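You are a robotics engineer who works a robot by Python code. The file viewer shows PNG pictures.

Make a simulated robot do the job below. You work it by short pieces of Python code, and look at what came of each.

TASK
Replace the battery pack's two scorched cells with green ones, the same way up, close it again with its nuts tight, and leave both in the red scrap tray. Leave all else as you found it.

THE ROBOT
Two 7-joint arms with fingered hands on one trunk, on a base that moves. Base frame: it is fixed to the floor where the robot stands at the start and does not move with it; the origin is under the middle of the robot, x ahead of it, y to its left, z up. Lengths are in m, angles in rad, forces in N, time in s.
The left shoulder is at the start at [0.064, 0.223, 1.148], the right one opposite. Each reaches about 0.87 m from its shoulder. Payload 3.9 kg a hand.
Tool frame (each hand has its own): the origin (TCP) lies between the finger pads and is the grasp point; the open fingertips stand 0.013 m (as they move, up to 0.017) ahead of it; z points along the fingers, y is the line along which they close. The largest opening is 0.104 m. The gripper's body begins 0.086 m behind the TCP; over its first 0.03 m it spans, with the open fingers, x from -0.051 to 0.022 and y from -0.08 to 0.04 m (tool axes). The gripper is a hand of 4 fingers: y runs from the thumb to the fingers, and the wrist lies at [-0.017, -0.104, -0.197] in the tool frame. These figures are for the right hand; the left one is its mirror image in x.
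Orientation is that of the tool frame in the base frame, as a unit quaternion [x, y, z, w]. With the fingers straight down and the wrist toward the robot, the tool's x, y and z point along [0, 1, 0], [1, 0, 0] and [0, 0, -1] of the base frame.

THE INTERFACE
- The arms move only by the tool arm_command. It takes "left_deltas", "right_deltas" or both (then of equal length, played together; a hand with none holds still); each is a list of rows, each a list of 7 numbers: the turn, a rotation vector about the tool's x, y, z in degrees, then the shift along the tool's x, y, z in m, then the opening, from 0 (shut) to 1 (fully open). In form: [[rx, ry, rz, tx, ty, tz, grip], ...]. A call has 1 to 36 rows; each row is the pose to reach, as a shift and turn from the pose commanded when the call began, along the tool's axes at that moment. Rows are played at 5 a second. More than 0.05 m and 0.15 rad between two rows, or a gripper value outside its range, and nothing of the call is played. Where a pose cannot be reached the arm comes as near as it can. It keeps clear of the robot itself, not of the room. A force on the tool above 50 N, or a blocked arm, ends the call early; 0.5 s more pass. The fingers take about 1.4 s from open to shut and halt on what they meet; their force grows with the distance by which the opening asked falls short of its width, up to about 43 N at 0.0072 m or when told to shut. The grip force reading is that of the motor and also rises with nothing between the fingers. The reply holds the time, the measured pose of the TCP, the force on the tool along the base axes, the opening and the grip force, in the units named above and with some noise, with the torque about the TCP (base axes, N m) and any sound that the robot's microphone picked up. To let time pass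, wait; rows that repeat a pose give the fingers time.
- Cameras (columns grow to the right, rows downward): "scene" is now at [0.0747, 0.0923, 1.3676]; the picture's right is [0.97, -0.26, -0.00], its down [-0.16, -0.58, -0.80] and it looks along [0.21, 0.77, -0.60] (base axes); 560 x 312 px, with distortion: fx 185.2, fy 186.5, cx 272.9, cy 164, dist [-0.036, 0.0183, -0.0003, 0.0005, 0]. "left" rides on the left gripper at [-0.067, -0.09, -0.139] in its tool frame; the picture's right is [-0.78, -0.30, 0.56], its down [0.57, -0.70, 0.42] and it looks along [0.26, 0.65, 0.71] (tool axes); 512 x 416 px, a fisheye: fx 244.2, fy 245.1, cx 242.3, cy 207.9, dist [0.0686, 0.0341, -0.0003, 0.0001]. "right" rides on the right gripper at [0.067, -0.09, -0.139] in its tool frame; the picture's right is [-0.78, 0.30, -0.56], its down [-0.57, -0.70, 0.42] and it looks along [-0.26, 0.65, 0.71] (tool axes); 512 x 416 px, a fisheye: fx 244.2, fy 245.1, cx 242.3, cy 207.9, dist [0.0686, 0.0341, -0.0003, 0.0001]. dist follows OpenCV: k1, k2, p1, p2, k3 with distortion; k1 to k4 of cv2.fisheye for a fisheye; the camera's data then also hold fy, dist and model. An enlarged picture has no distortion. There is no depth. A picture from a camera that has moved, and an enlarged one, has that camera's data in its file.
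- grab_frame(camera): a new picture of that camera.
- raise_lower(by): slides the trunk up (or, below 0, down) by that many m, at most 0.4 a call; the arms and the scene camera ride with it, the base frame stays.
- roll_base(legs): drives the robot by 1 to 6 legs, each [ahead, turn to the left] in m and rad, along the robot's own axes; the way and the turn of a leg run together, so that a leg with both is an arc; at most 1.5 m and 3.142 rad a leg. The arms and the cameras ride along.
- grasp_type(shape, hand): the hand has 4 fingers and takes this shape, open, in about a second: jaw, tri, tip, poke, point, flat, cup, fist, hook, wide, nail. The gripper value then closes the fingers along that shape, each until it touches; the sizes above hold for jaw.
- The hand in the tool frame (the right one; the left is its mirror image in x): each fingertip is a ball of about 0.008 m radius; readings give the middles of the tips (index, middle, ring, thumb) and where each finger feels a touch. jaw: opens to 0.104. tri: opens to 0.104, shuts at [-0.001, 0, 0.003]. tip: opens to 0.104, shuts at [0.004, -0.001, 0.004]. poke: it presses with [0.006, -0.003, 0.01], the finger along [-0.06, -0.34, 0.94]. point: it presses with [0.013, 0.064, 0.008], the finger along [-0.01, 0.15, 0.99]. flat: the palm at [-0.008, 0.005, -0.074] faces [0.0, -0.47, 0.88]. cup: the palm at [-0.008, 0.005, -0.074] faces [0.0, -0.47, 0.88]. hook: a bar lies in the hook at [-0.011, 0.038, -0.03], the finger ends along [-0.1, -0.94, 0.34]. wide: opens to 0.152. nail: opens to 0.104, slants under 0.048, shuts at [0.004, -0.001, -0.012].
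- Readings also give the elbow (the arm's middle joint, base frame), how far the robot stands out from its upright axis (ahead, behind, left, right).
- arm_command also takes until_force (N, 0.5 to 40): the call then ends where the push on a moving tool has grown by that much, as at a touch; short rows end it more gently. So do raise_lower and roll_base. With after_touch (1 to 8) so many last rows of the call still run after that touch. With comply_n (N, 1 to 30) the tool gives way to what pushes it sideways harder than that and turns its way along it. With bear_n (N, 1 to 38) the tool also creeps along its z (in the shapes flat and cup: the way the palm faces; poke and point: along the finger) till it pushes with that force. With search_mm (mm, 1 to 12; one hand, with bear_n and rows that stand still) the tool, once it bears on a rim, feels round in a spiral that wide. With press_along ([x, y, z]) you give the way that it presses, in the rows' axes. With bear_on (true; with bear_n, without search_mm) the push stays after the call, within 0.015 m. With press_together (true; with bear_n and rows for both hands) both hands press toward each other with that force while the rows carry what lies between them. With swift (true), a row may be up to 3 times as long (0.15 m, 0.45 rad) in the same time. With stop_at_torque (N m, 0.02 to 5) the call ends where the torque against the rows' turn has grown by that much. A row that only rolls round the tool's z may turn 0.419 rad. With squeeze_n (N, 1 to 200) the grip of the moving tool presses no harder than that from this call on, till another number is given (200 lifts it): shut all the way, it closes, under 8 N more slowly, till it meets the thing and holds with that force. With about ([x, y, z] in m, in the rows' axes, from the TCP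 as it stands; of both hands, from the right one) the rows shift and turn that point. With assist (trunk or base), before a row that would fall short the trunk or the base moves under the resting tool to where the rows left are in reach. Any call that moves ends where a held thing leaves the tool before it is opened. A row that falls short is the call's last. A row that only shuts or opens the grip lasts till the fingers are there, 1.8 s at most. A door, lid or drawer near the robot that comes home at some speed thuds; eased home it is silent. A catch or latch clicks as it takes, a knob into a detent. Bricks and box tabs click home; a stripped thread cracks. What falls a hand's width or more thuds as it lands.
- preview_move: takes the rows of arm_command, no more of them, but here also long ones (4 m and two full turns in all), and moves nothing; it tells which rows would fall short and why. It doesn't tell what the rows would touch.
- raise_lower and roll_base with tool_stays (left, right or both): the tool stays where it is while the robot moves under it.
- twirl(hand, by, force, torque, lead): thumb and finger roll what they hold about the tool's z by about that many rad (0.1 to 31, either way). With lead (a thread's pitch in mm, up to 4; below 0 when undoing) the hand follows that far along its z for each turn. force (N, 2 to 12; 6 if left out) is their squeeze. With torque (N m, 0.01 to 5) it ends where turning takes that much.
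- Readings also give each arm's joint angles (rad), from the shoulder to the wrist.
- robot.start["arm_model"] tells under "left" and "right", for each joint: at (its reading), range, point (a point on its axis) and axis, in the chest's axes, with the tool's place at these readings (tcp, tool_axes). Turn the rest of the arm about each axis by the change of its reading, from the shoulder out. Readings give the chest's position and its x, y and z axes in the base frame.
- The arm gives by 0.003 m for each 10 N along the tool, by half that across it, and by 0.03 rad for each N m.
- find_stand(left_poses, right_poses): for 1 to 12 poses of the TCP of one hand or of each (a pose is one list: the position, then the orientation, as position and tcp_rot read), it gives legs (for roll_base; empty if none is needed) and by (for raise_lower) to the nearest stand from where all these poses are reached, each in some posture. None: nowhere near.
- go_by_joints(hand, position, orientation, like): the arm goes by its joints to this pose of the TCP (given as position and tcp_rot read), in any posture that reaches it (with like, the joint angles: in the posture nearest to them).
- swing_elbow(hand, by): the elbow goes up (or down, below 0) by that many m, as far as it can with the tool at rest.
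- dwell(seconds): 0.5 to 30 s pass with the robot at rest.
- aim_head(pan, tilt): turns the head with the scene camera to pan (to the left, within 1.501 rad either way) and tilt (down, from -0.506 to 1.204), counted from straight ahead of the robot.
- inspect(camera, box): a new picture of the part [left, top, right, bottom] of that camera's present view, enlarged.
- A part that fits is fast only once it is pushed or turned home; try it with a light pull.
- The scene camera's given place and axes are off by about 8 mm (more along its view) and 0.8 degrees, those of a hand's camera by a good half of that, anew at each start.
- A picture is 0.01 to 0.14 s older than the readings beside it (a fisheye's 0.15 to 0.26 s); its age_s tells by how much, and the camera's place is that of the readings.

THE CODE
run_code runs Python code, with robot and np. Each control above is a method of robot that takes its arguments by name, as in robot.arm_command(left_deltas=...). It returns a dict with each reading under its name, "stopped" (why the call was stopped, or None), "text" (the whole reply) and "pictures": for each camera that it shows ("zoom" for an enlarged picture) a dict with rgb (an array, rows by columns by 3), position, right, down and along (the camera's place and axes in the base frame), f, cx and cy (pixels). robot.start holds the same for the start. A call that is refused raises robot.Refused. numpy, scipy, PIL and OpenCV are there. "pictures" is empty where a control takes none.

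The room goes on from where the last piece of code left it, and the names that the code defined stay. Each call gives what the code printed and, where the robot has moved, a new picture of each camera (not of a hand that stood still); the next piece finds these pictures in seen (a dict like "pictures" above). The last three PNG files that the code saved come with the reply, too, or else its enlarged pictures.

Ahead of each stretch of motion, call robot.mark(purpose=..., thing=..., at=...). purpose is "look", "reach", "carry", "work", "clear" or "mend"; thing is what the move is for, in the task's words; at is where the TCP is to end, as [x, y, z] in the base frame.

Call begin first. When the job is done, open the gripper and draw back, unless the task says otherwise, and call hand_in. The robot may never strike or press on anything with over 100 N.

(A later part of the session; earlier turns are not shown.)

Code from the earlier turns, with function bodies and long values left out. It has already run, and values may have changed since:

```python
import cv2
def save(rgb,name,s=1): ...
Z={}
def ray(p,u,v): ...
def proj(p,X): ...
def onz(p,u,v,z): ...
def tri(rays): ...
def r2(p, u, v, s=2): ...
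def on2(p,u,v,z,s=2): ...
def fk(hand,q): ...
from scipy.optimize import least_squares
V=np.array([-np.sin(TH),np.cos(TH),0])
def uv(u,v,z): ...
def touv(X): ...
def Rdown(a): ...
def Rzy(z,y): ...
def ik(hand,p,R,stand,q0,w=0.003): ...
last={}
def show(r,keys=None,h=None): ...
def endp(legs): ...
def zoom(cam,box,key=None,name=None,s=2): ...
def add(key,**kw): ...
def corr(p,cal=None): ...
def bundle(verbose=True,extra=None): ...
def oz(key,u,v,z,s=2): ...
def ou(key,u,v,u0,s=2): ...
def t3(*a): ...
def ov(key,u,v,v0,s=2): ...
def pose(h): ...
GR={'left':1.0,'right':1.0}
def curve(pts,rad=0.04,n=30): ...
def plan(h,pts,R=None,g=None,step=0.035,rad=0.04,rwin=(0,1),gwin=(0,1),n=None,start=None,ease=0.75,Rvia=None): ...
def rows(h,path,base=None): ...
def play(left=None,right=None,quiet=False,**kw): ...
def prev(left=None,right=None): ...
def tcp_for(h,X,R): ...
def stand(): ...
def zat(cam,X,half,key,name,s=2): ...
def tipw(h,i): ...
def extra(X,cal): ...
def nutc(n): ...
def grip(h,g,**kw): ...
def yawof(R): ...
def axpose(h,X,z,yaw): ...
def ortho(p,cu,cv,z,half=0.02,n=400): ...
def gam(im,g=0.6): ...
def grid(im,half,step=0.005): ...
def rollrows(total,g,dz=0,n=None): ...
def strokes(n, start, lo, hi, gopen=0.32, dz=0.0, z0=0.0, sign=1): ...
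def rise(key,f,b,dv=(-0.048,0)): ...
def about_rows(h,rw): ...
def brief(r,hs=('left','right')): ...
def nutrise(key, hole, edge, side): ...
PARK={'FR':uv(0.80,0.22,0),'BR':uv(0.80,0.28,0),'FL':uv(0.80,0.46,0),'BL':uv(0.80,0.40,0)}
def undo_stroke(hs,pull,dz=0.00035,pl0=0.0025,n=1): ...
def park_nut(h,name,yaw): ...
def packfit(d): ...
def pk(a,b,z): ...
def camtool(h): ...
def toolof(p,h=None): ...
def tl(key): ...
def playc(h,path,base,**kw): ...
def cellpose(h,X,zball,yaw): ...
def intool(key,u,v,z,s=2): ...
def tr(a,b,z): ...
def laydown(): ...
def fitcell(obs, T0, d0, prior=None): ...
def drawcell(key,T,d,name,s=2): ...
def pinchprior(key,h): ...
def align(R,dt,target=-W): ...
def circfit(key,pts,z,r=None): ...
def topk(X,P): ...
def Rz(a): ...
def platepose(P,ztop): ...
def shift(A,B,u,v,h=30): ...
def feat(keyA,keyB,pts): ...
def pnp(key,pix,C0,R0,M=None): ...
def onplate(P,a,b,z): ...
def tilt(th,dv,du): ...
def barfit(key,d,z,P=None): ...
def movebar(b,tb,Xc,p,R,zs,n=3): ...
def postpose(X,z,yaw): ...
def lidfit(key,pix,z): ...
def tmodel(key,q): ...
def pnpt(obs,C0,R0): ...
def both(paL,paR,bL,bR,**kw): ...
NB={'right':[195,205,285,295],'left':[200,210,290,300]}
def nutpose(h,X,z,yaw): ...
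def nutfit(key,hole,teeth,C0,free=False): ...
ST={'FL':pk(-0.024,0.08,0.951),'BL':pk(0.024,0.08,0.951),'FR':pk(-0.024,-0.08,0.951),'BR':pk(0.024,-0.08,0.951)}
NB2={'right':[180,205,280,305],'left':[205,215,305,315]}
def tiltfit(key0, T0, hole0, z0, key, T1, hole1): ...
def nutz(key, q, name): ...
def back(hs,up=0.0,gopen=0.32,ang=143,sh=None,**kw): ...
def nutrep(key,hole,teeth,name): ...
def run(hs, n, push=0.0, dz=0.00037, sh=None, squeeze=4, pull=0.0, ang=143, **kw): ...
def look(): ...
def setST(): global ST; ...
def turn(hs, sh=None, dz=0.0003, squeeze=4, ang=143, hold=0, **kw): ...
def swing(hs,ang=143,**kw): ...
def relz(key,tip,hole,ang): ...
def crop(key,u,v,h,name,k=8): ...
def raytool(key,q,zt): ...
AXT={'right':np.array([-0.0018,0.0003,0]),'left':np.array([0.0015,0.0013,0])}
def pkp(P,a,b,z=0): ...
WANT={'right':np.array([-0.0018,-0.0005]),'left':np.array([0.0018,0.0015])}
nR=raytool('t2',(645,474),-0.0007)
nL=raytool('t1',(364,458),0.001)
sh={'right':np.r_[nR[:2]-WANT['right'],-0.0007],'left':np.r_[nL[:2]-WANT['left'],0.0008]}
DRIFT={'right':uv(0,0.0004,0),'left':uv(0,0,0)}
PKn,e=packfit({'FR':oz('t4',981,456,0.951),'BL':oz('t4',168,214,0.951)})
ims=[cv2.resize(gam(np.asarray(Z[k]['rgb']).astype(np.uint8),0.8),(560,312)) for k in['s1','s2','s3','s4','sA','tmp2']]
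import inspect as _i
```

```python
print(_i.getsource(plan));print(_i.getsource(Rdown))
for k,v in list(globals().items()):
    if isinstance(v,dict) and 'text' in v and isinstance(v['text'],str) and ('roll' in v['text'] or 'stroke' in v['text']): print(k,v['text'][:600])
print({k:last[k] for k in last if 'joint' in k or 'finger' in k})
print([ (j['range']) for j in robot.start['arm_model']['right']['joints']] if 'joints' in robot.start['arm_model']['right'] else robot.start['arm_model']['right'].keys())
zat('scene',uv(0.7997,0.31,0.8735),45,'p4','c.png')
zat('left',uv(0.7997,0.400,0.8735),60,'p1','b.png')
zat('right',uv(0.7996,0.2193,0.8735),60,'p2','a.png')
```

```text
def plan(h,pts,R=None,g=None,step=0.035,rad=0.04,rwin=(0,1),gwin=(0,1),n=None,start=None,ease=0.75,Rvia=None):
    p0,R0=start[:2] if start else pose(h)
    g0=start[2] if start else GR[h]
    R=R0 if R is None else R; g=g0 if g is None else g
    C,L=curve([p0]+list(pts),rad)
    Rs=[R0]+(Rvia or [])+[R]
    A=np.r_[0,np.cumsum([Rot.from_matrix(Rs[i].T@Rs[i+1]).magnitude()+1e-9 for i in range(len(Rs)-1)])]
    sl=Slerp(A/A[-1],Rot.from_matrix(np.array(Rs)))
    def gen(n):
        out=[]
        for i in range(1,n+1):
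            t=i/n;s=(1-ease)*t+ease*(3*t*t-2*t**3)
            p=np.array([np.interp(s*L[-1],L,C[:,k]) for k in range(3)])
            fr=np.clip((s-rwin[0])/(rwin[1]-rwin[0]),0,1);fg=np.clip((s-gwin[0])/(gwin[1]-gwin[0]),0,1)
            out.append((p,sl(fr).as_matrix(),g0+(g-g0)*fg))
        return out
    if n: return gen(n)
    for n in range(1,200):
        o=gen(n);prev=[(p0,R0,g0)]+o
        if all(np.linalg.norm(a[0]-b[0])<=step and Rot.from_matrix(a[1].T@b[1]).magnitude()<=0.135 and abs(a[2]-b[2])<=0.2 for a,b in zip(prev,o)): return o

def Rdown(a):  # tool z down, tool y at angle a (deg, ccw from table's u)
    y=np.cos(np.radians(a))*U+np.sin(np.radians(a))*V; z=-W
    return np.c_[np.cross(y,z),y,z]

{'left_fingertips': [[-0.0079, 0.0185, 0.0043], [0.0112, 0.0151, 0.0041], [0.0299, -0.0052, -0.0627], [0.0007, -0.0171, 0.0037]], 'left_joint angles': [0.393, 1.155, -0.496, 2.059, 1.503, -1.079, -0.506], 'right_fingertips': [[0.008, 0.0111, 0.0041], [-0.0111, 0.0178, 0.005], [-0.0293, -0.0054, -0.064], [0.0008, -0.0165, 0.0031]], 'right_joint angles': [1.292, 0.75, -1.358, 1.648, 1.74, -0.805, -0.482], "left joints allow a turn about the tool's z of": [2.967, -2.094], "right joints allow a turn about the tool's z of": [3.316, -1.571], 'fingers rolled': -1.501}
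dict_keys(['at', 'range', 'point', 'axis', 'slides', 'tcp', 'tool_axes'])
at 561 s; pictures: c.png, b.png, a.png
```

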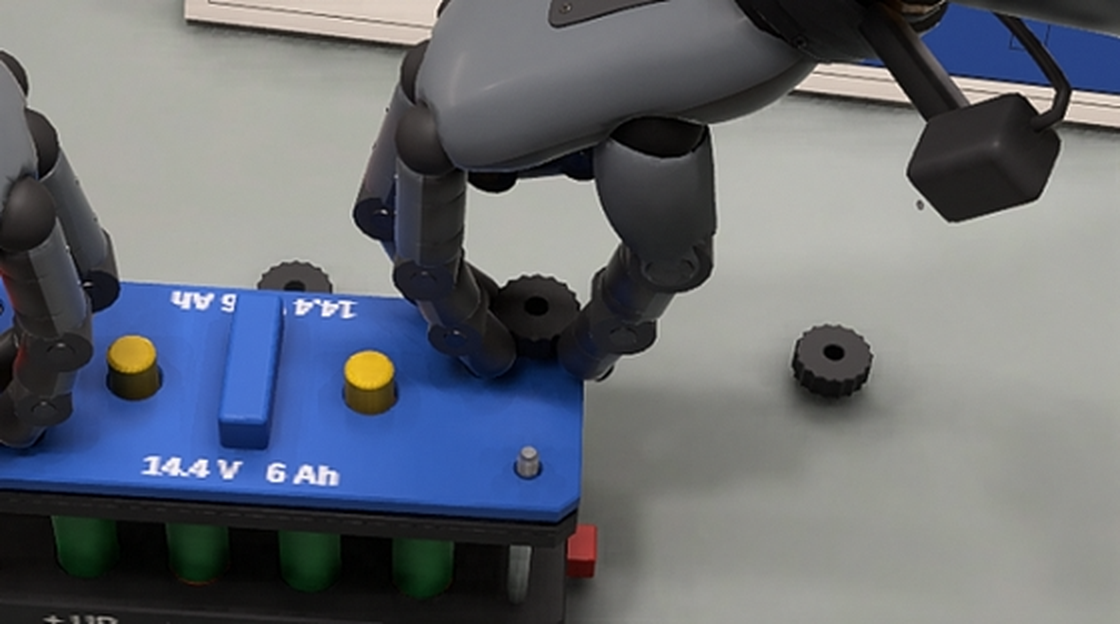

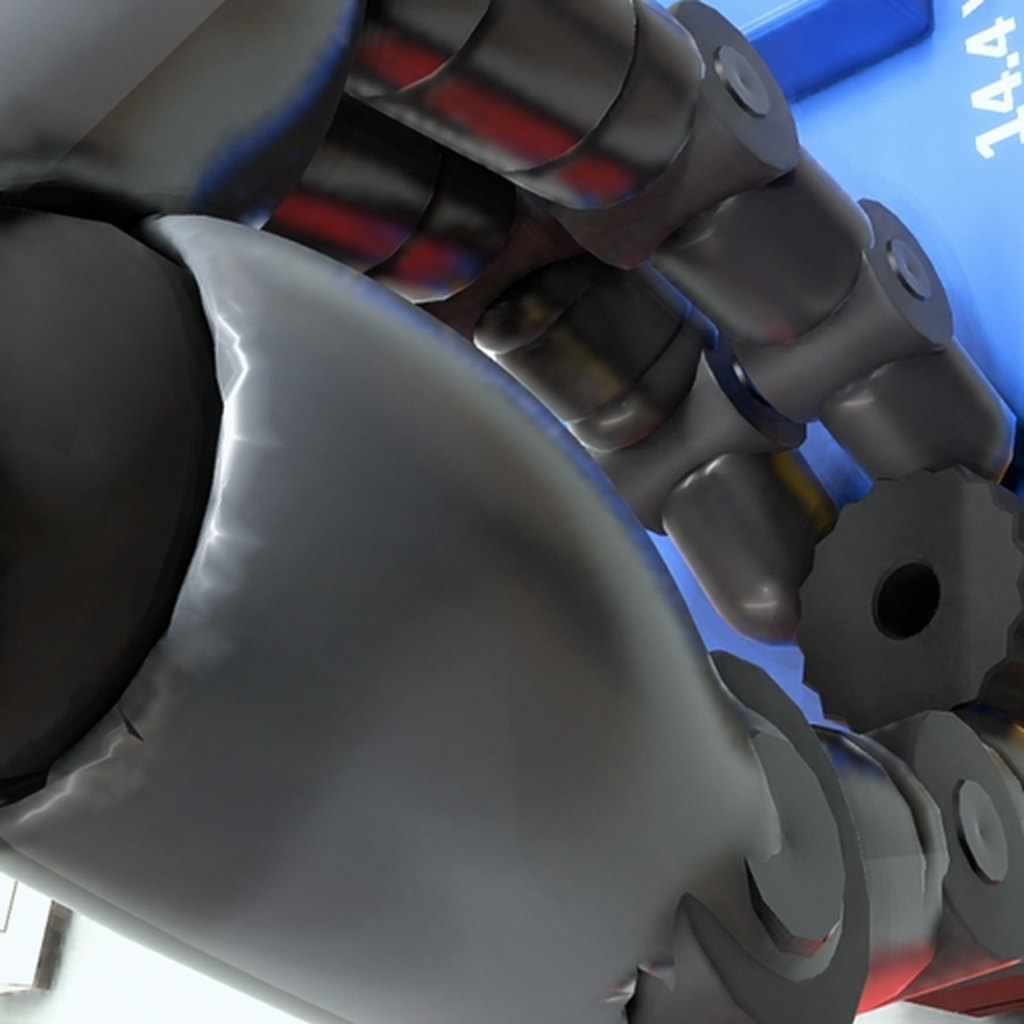

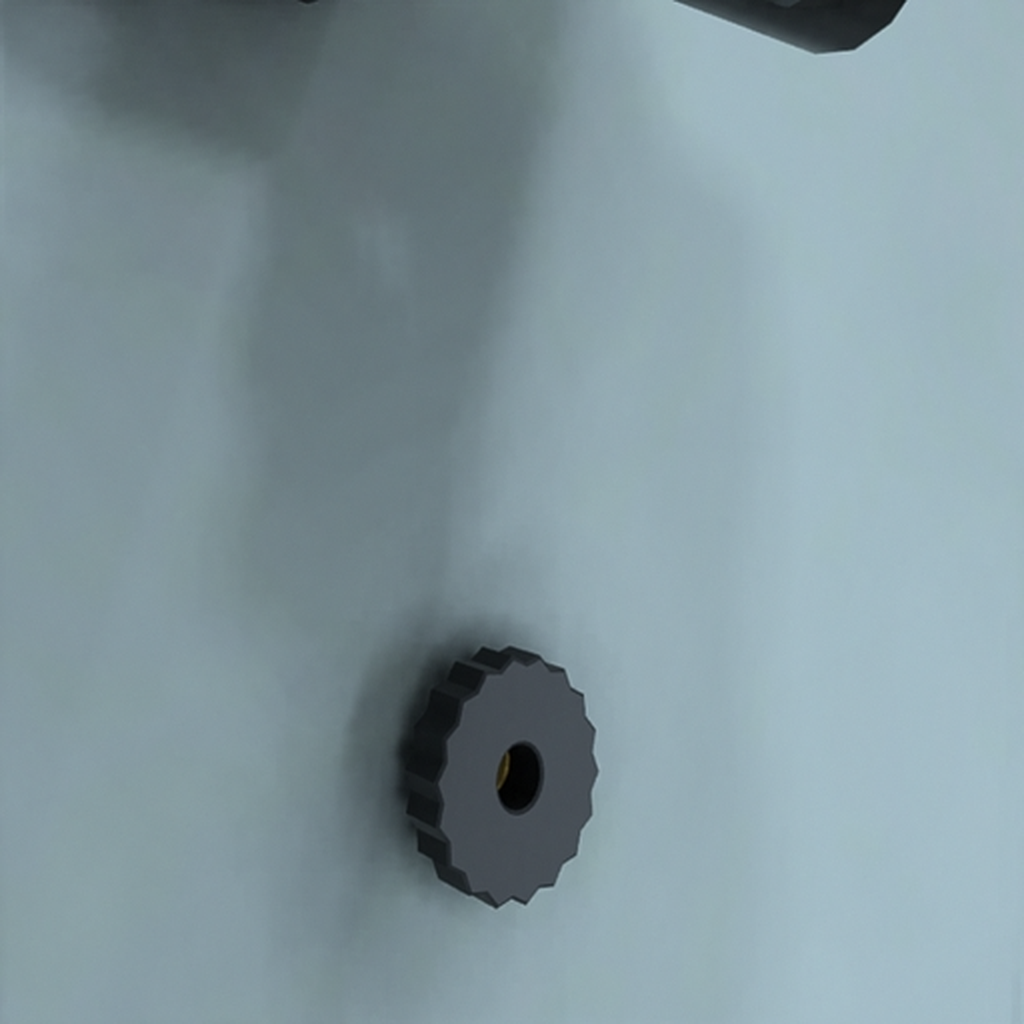

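```python
print(oz('p2',520,777,0.8735),oz('p4',833,351,0.8735),oz('p4',294,287,0.8735))
from scipy.spatial import cKDTree
def clear(h,shape,yaw,g,hh,nb):
    s=1 if h=='right' else -1
    y=g*0.104/2+0.008+hh
    ax=(-0.0018 if shape=='tri' else 0.0035)
    fs=[(0.008,y,0.008,0.0113),(-0.011,y,0.008,0.0113),(0.0008,-y,0.010,0.013)] if shape=='tri' else [(0.006,y,0.008,0.0113),(0.002,-y,0.010,0.013)]
    t=np.linspace(0,2*np.pi,90);P=np.vstack([np.c_[s*(x-ax+a*np.cos(t)),yy+b*np.sin(t)] for x,yy,a,b in fs])
    a=np.radians(yaw);Y=np.array([np.cos(a),np.sin(a)]);X=np.array([-np.sin(a),np.cos(a)])
    Q=P[:,:1]*X+P[:,1:]*Y;c=0.048*np.array([np.cos(np.radians(nb)),np.sin(np.radians(nb))])
    return (np.linalg.norm(Q-c,axis=1).min()-0.01285)*1000
print(Rdown(0)[:,0]@V)
for shape in('tri','tip'):
  for hh in (0.001,0.0035):
    print(shape,hh,'right',[(y,round(clear('right',shape,y,0.30,hh,5.2),1)) for y in (6,20,30,40,50,60,140,150,160,170,180)])
    print(shape,hh,'left',[(y,round(clear('left',shape,y,0.30,hh,185.2),1)) for y in (0,-10,-20,-30,-40,-120,-130,-140,-150,-160,-170)])
```

```text
[0.8001 0.2195 0.8735] [0.8004 0.2195 0.8735] [0.7984 0.4011 0.8735]
0.9999999999999999
tri 0.001 right [(6, np.float64(1.2)), (20, np.float64(-2.1)), (30, np.float64(-1.3)), (40, np.float64(1.4)), (50, np.float64(5.1)), (60, np.float64(9.3)), (140, np.float64(14.8)), (150, np.float64(10.2)), (160, np.float64(5.8)), (170, np.float64(1.7)), (180, np.float64(-1.3))]
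tri 0.001 left [(0, np.float64(-2.6)), (-10, np.float64(-1.4)), (-20, np.float64(1.6)), (-30, np.float64(5.5)), (-40, np.float64(9.7)), (-120, np.float64(8.7)), (-130, np.float64(4.6)), (-140, np.float64(0.9)), (-150, np.float64(-1.7)), (-160, np.float64(-2.2)), (-170, np.float64(0.0))]
tri 0.0035 right [(6, np.float64(-1.1)), (20, np.float64(-4.5)), (30, np.float64(-3.2)), (40, np.float64(0.2)), (50, np.float64(4.5)), (60, np.float64(9.2)), (140, np.float64(14.3)), (150, np.float64(9.4)), (160, np.float64(4.4)), (170, np.float64(-0.1)), (180, np.float64(-3.7))]
tri 0.0035 left [(0, np.float64(-5.0)), (-10, np.float64(-3.5)), (-20, np.float64(0.1)), (-30, np.float64(4.5)), (-40, np.float64(9.2)), (-120, np.float64(8.6)), (-130, np.float64(3.9)), (-140, np.float64(-0.4)), (-150, np.float64(-3.6)), (-160, np.float64(-4.6)), (-170, np.float64(-2.4))]
tip 0.001 right [(6, np.float64(-0.5)), (20, np.float64(3.3)), (30, np.float64(7.4)), (40, np.float64(11.9)), (50, np.float64(16.5)), (60, np.float64(21.0)), (140, np.float64(10.8)), (150, np.float64(6.5)), (160, np.float64(2.4)), (170, np.float64(-0.8)), (180, np.float64(-2.4))]
tip 0.001 left [(0, np.float64(-1.7)), (-10, np.float64(1.0)), (-20, np.float64(4.9)), (-30, np.float64(9.2)), (-40, np.float64(13.7)), (-120, np.float64(16.0)), (-130, np.float64(11.6)), (-140, np.float64(7.3)), (-150, np.float64(3.4)), (-160, np.float64(0.3)), (-170, np.float64(-0.8))]
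tip 0.0035 right [(6, np.float64(-2.9)), (20, np.float64(1.5)), (30, np.float64(6.0)), (40, np.float64(11.0)), (50, np.float64(16.0)), (60, np.float64(20.9)), (140, np.float64(10.3)), (150, np.float64(5.5)), (160, np.float64(1.0)), (170, np.float64(-2.8)), (180, np.float64(-4.9))]
tip 0.0035 left [(0, np.float64(-4.1)), (-10, np.float64(-0.9)), (-20, np.float64(3.5)), (-30, np.float64(8.3)), (-40, np.float64(13.2)), (-120, np.float64(15.9)), (-130, np.float64(11.1)), (-140, np.float64(6.3)), (-150, np.float64(1.8)), (-160, np.float64(-1.8)), (-170, np.float64(-3.3))]
at 561 s; pictures: none, as the robot has not moved
```

```python
PN={'left':uv(0.7993,0.4004,0.8735),'right':uv(0.8001,0.2195,0.8735)}
bL=toolof(Z['t1']);bR=toolof(Z['t2'])
pL,RL=nutpose('left',PN['left'],0.894,-90);pR,RR=nutpose('right',PN['right'],0.894,90)
up=lambda p,z:np.array([p[0],p[1],z])
paL=[(bL[0],bL[1],0.33)]+plan('left',[up(bL[0],0.995),up(pL,0.995),pL],RL,0.36,rad=0.025,rwin=(0.15,0.8),gwin=(0.3,0.8),n=13,start=(bL[0],bL[1],0.33))
paR=[(bR[0],bR[1],0.33)]+plan('right',[up(bR[0],0.995),up(pR,0.995),pR],RR,0.36,rad=0.025,rwin=(0.15,0.8),gwin=(0.3,0.8),n=13,start=(bR[0],bR[1],0.33))
for a,b in zip(paL,paR): print(touv(a[0]),touv(b[0]))
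pv=robot.preview_move(left_deltas=rows('left',paL,bL),right_deltas=rows('right',paR,bR));print(pv['text'][:300])
```

```text
[0.6667 0.4723 0.958 ] [0.719  0.3158 0.9581]
[0.6667 0.4723 0.9666] [0.719  0.3158 0.9659]
[0.6681 0.4715 0.981 ] [0.7197 0.315  0.9791]
[0.6801 0.4651 0.9938] [0.7264 0.3067 0.9925]
[0.7006 0.454  0.995 ] [0.7397 0.2906 0.995 ]
[0.7236 0.4417 0.995 ] [0.7548 0.2722 0.995 ]
[0.748  0.4285 0.995 ] [0.7708 0.2527 0.995 ]
[0.7729 0.4151 0.995 ] [0.7872 0.2328 0.9943]
[0.7946 0.4034 0.9855] [0.7978 0.2198 0.9778]
[0.7978 0.4017 0.96  ] [0.7983 0.2192 0.9541]
[0.7978 0.4017 0.9366] [0.7983 0.2192 0.9328]
[0.7978 0.4017 0.9171] [0.7983 0.2192 0.915 ]
[0.7978 0.4017 0.9025] [0.7983 0.2192 0.9018]
[0.7978 0.4017 0.894 ] [0.7983 0.2192 0.894 ]
every row is in reach
left fingertips at the last pose, as now bent (base frame): [[0.713, 0.515, 0.89], [0.731, 0.521, 0.89], [0.746, 0.544, 0.957], [0.716, 0.551, 0.891]]
right fingertips at the last pose, as now bent (base frame): [[0.741, 0.361, 0.89], [0.759, 0.371, 0.889], [0.781, 0.352, 0.957
at 561 s; pictures: scene
```

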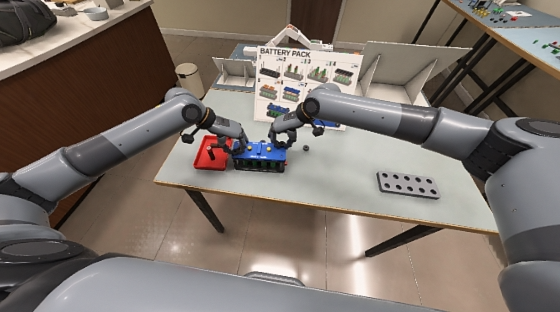

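```python
robot.mark(purpose='reach',thing='the last two nuts',at=[float(x) for x in pR])
r=both(paL,paR,bL,bR)
zoom('right',NB2['right'],'t2','a.png');print(tl('t2'))
zoom('left',NB2['left'],'t1','b.png');print(tl('t1'))
zat('scene',pk(0,0.0,0.955),30,'u4','c.png')
```

```text
565.3 left axis [0.7997 0.4003 0.8945] yaw -89.9 F [0.5, -0.9, 0.2]  T [-0.01, 0.0, 0.02] w 0.0367 gf 0.1 tips [-0.009, 0.0263, 0.0035] [-0.0001, -0.027, 0.0031]
565.3 right axis [0.8004 0.2181 0.8954] yaw 90.0 F [-0.2, 0.0, -0.4]  T [0.02, 0.0, 0.01] w 0.035 gf 0.0 tips [0.0092, 0.0263, 0.0043] [-0.0002, -0.027, 0.003]
(array([0.8002, 0.2176, 0.8944]), np.float64(90.06787815078556), array([ 0.0054,  0.0042, -1.    ]))
(array([0.7976, 0.4017, 0.8947]), np.float64(-89.74884973095934), array([ 0.0011, -0.0012, -1.    ]))
at 565 s; pictures: scene, right, left, a.png, b.png, c.png
```

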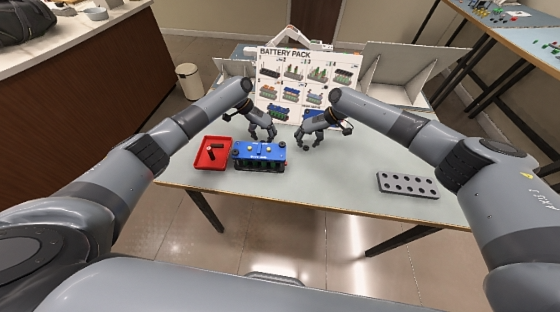

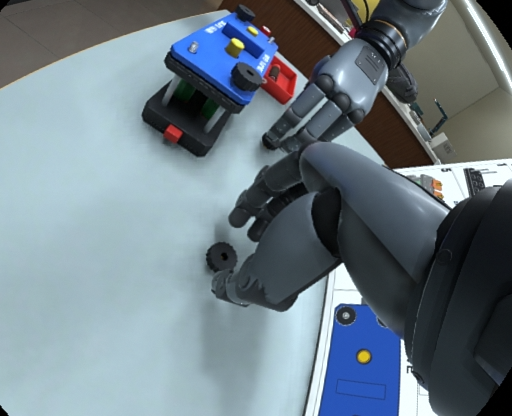

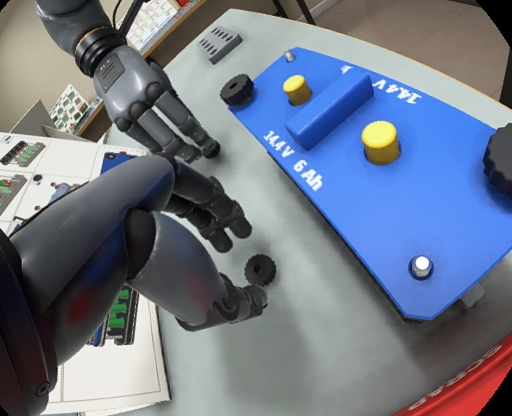

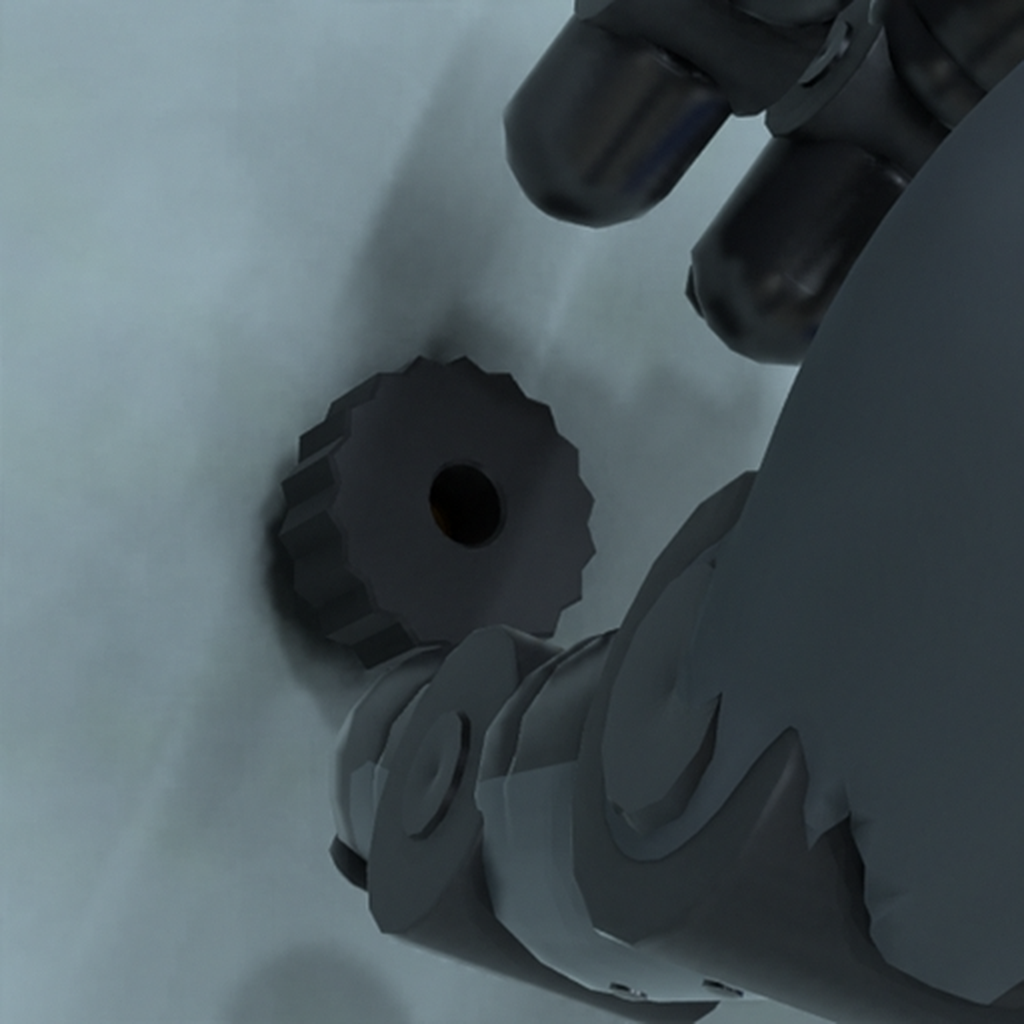

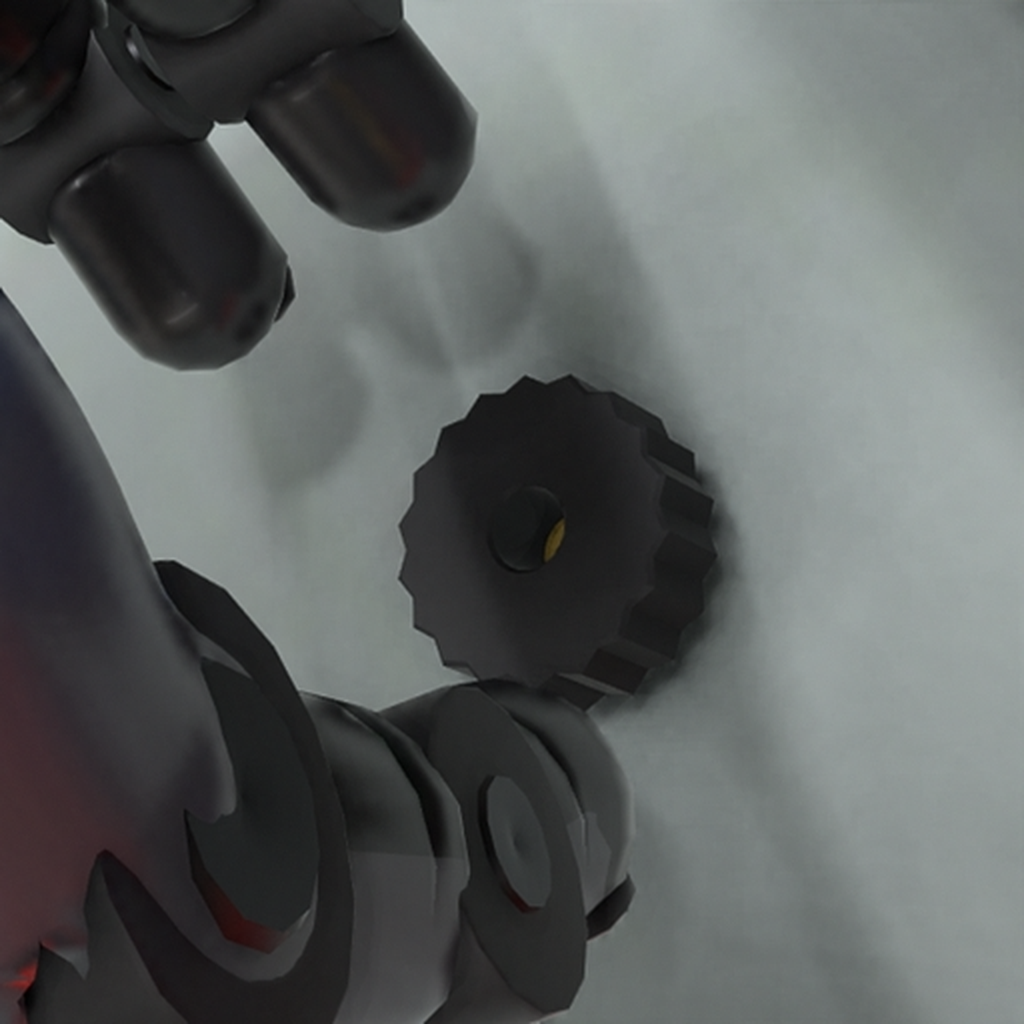

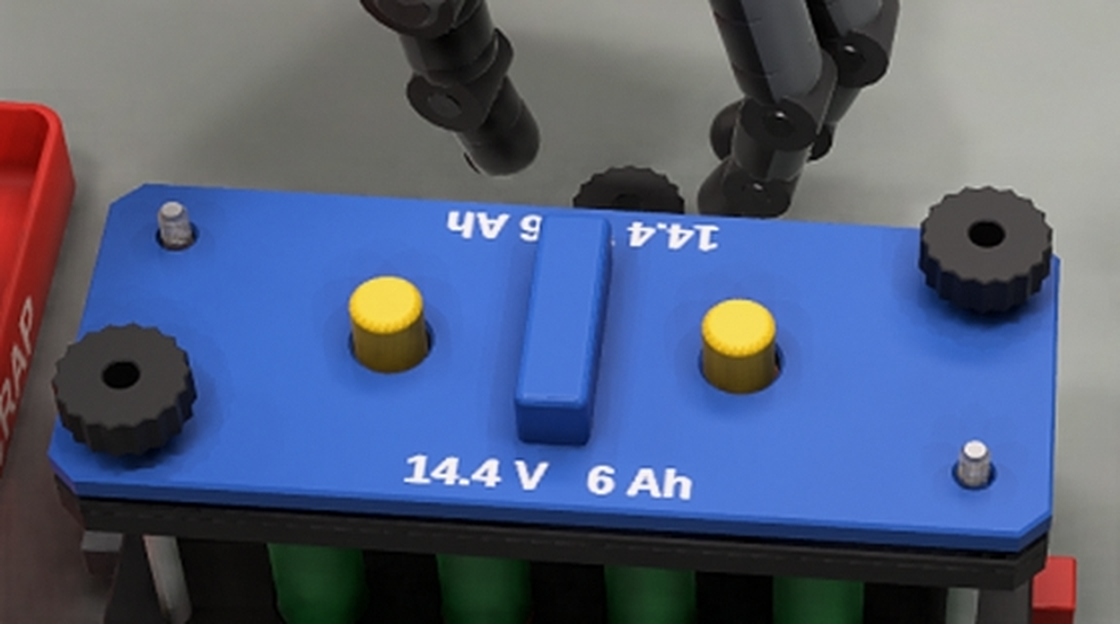

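```python
print(oz('t2',467,504,0.8735),oz('t1',528,529,0.8735))
zat('left',ST['BR'],30,'g1','b.png');zat('right',ST['BR'],30,'g2','a.png');zat('right',ST['FL'],20,'g3','c.png')
```

```text
[0.7996 0.2173 0.8735] [0.7968 0.4032 0.8735]
at 565 s; pictures: b.png, a.png, c.png
```

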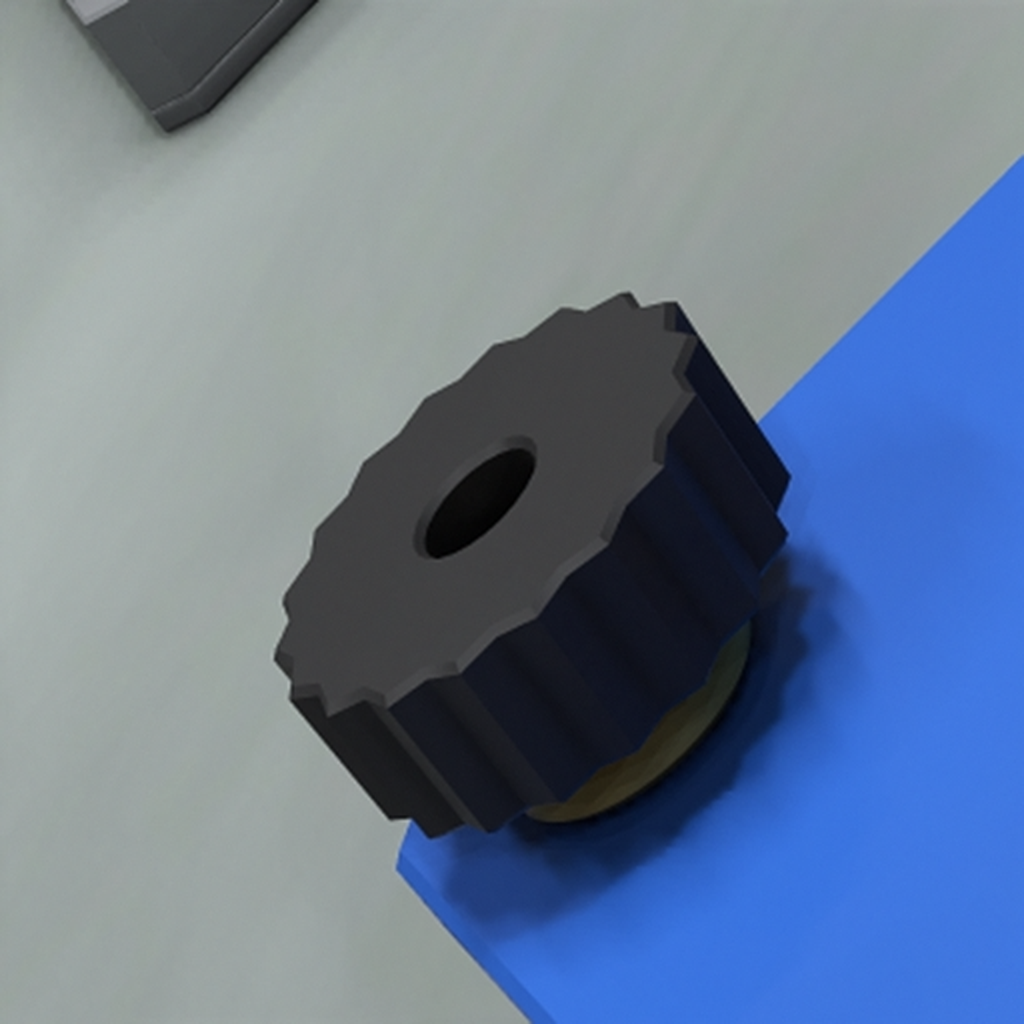

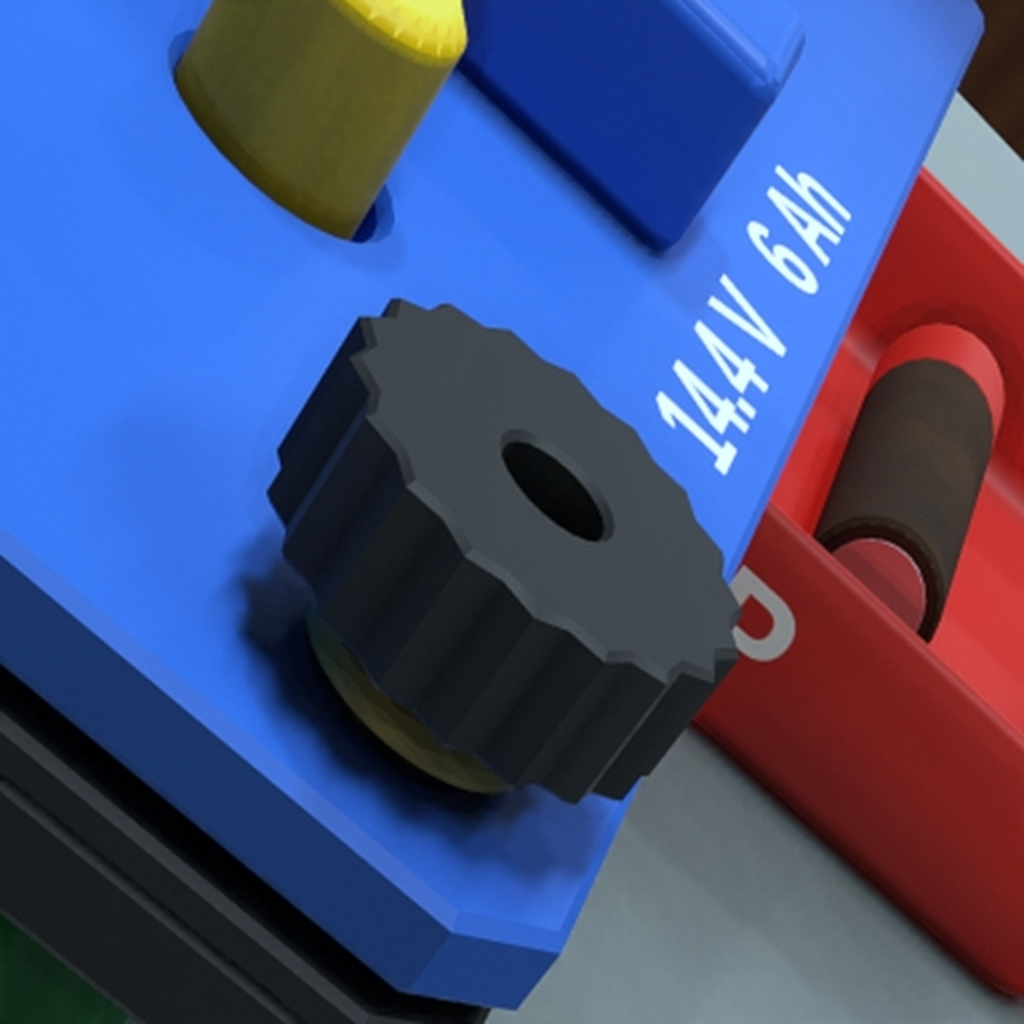

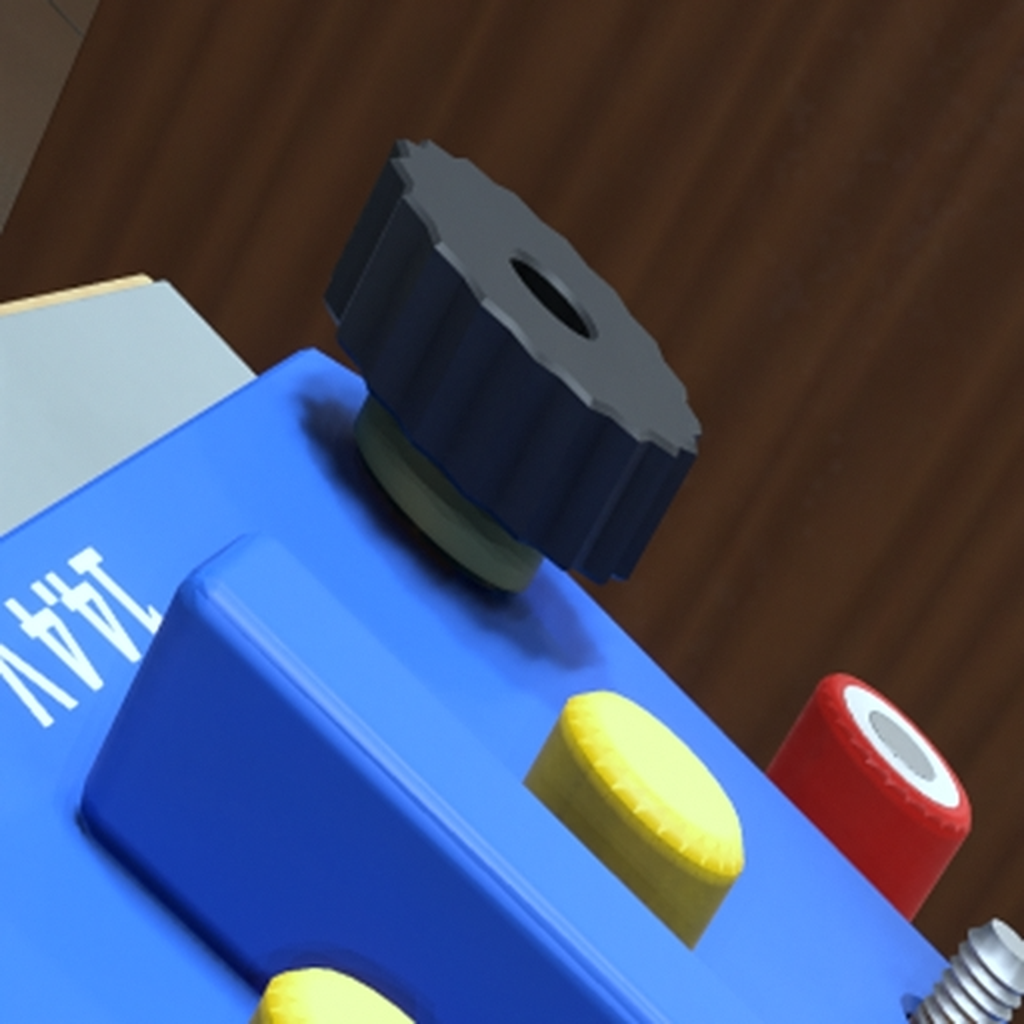

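```python
Xn,e=t3(('g1',476,497),('g2',558,485));print('nut top',Xn,e)
Xc,e=t3(('g1',398,867),('g2',560,952));print('lid corner outer bevel',Xc,e, (Xn-Xc)*1000)
def collar(key,top,pts,zt):
    Xt=oz(key,*top,zt)
    def f(x): return [np.linalg.norm(oz(key,*q,x[0])[:2]-Xt[:2])-x[1] for q in pts]
    s=least_squares(f,[zt-0.013,0.008],x_scale=0.001);return (zt-s.x[0])*1000,s.x[1]*1000,np.abs(s.fun).max()*1000
print(collar('g2',(558,485),[(308,625),(310,640),(335,690),(380,738),(430,772),(470,790),(500,792)],Xn[2]))
print(collar('g1',(476,497),[(752,640),(740,685),(700,742),(650,787),(600,814),(560,822),(535,817)],Xn[2]))
print(collar('g3',(555,295),[(357,435),(375,478),(420,530),(470,572),(505,590),(525,588)],Xn[2]))
from PIL import Image
def gam(key,box,name,g=0.5,s=4):
    a=Z[key]['rgb'][box[1]//2:box[3]//2,box[0]//2:box[2]//2].astype(float)/255
    Image.fromarray((a**g*255).astype(np.uint8)).resize((a.shape[1]*s,a.shape[0]*s),Image.BICUBIC).save(name)
gam('g1',(420,500,900,950),'a.png');gam('g2',(200,520,660,960),'b.png');gam('g3',(280,330,680,700),'c.png',s=5)
for k in Z:
    if isinstance(Z[k],dict) and Z[k].get('cam') in('left','right') and Z[k]['position'][2]<1.05: print(k,Z[k]['cam'],touv(np.array(Z[k]['position'])),end='; ')
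```

```text
nut top [0.7277 0.3159 0.9545] [0.1553 0.1553]
lid corner outer bevel [0.7425 0.3079 0.9392] [0.0659 0.0659] [-14.841    8.0248  15.3452]
(np.float64(13.623885480564478), np.float64(7.466778403074287), np.float64(0.18023248227962488))
(np.float64(13.555988631324901), np.float64(7.172996848222606), np.float64(0.08262424237397409))
(np.float64(13.880314390273817), np.float64(7.29100377171148), np.float64(0.2093844358340138))
t1 left [0.7296 0.4917 1.0344]; t2 right [0.7321 0.1269 1.0336]; hR2 right [0.7354 0.1308 1.0126]; plp right [0.5757 0.1816 1.0126]; plr right [0.5766 0.1829 1.011 ]; pl0 right [0.5718 0.1834 1.0107]; pl1 right [0.5713 0.1828 1.0192]; pl2 right [0.578  0.1068 1.0084]; pl3 right [0.5837 0.2054 1.0304]; ld0b right [ 0.7337 -0.0116  1.0196]; ld0 right [ 0.7337 -0.0116  1.0196]; nR0 right [0.7332 0.1902 1.0125]; nL0 left [0.7346 0.5551 1.0144]; g1 left [0.7296 0.4917 1.0344]; g2 right [0.7321 0.1269 1.0336]; g3 right [0.7321 0.1269 1.0336];
at 565 s; pictures: a.png, b.png, c.png
```

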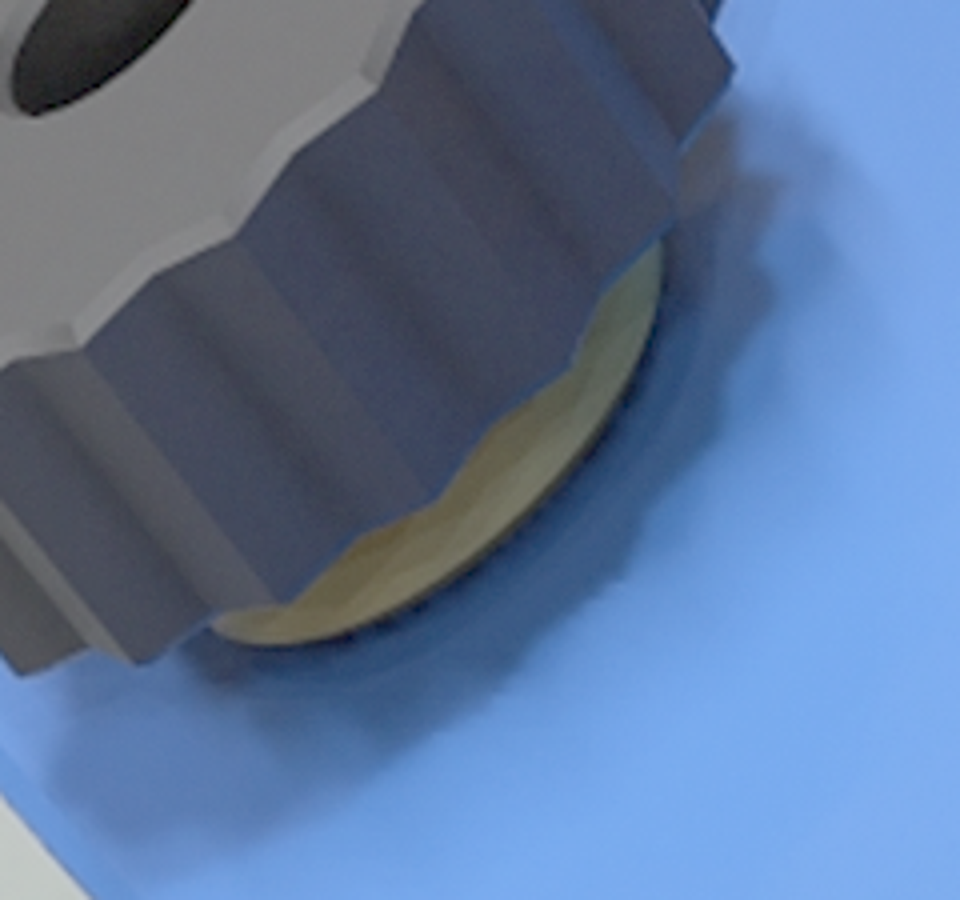

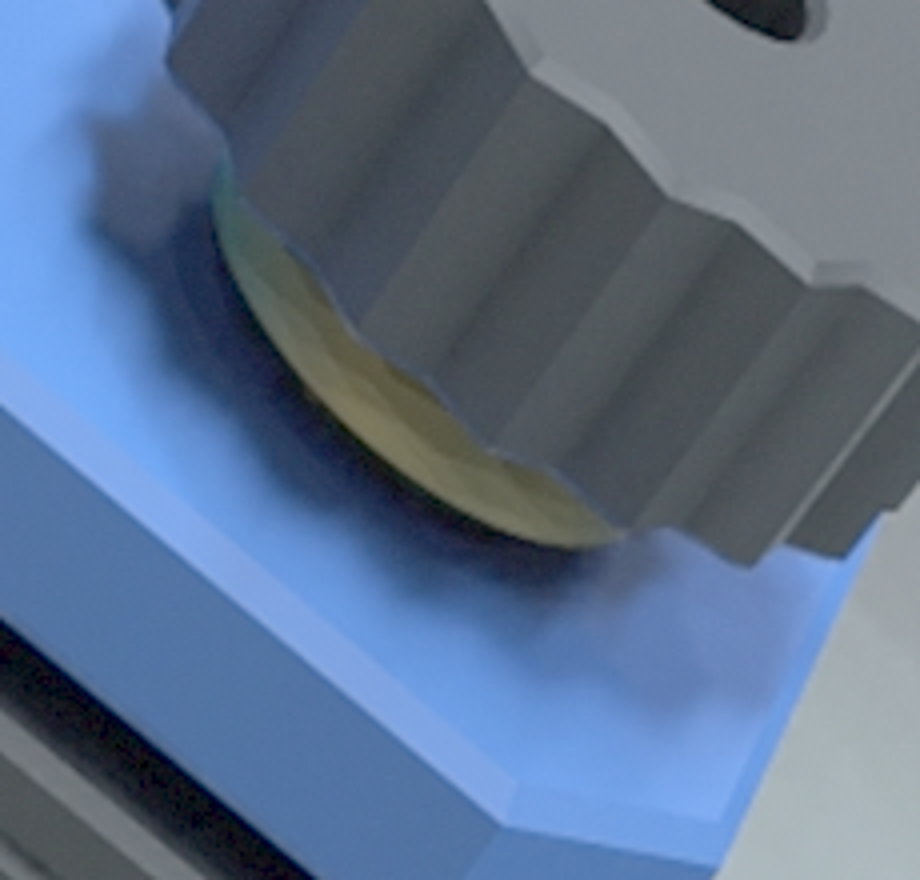

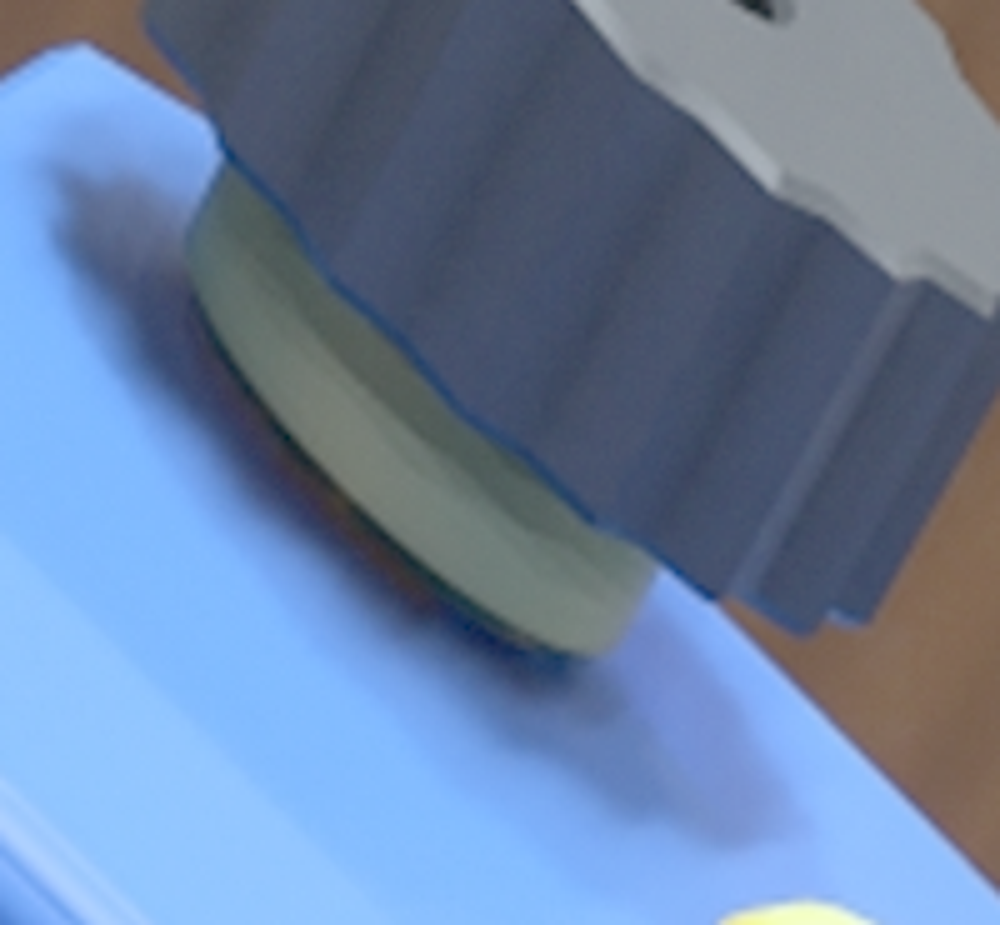

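```python
zoom('left',[222,92,242,112],'g4',None);zoom('right',[238,78,258,98],'g5',None)
gam('g1',(360,780,500,920),'a.png',0.8,12);gam('g2',(430,860,600,1020),'b.png',0.8,10)
for k in ('hR2','nR0','nL0'): print(k,Z[k]['rgb'].shape,Z[k]['f'])
```

```text
hR2 (512, 512, 3) 1415.7
nR0 (512, 512, 3) 1331.4
nL0 (512, 512, 3) 1326.4
at 565 s; pictures: a.png, b.png
```

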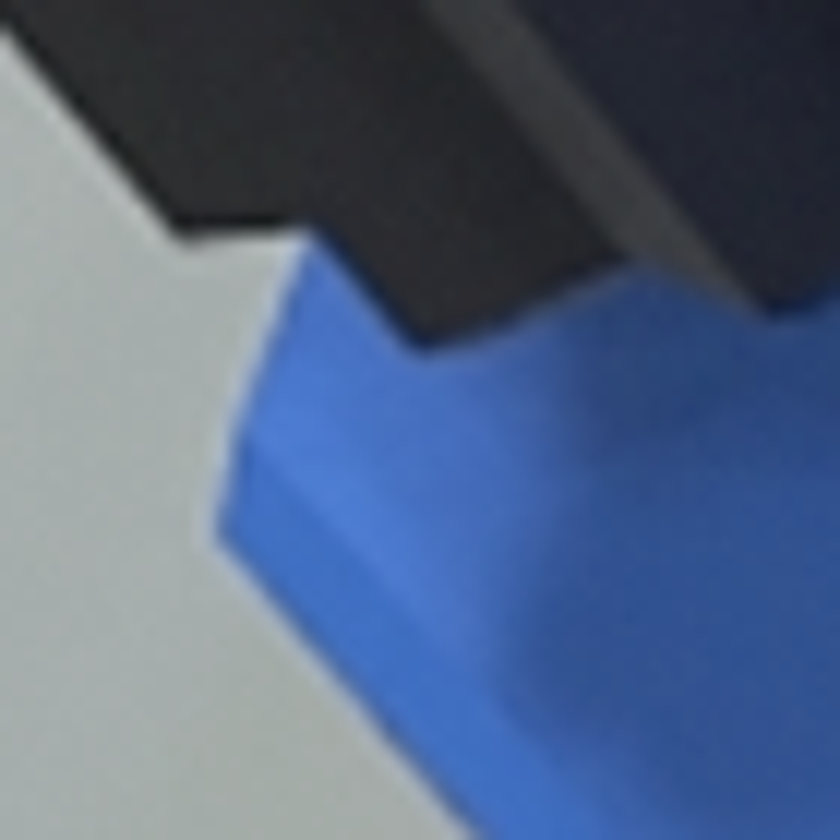

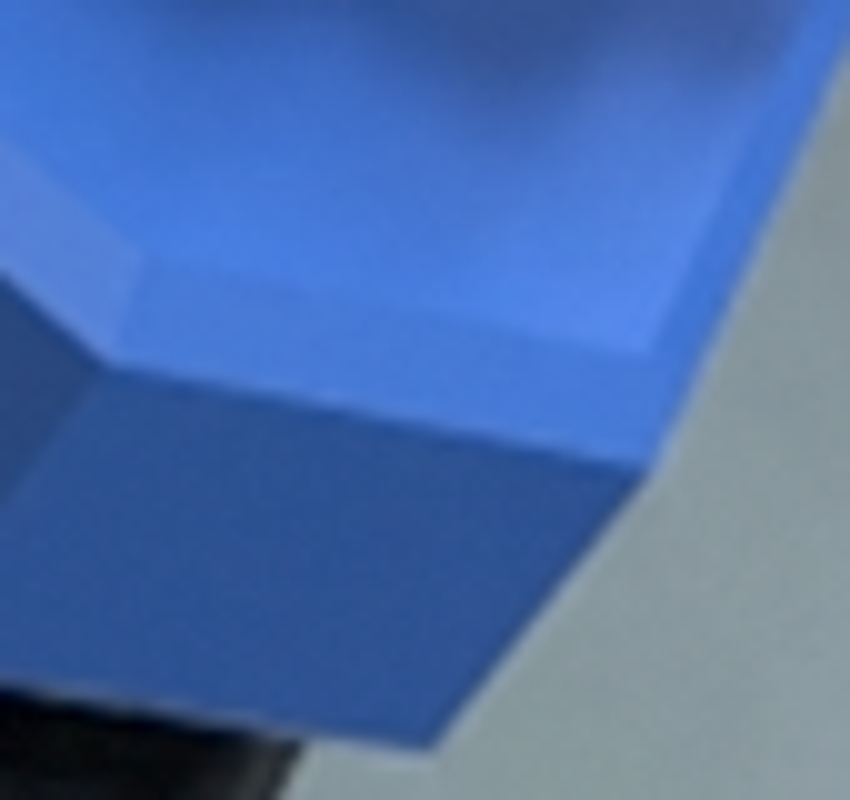

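```python
Xi,e=t3(('g1',360+243/6,780+430/6),('g2',430+648/5,860+353/5));print(Xi,e,(Xn-Xi)*1000)
Xo,e=t3(('g1',360+216/6,780+535/6),('g2',430+652/5,860+470/5));print(Xo,e,(Xn-Xo)*1000)
gam('g1',(400,420,560,580),'a.png',0.7,10);gam('g2',(480,405,640,565),'b.png',0.7,10)
```

```text
[0.7418 0.3083 0.9399] [0.0192 0.0192] [-14.1476   7.646   14.6081]
[0.7426 0.3079 0.9391] [0.0287 0.0287] [-14.9626   8.074   15.3877]
at 565 s; pictures: a.png, b.png
```

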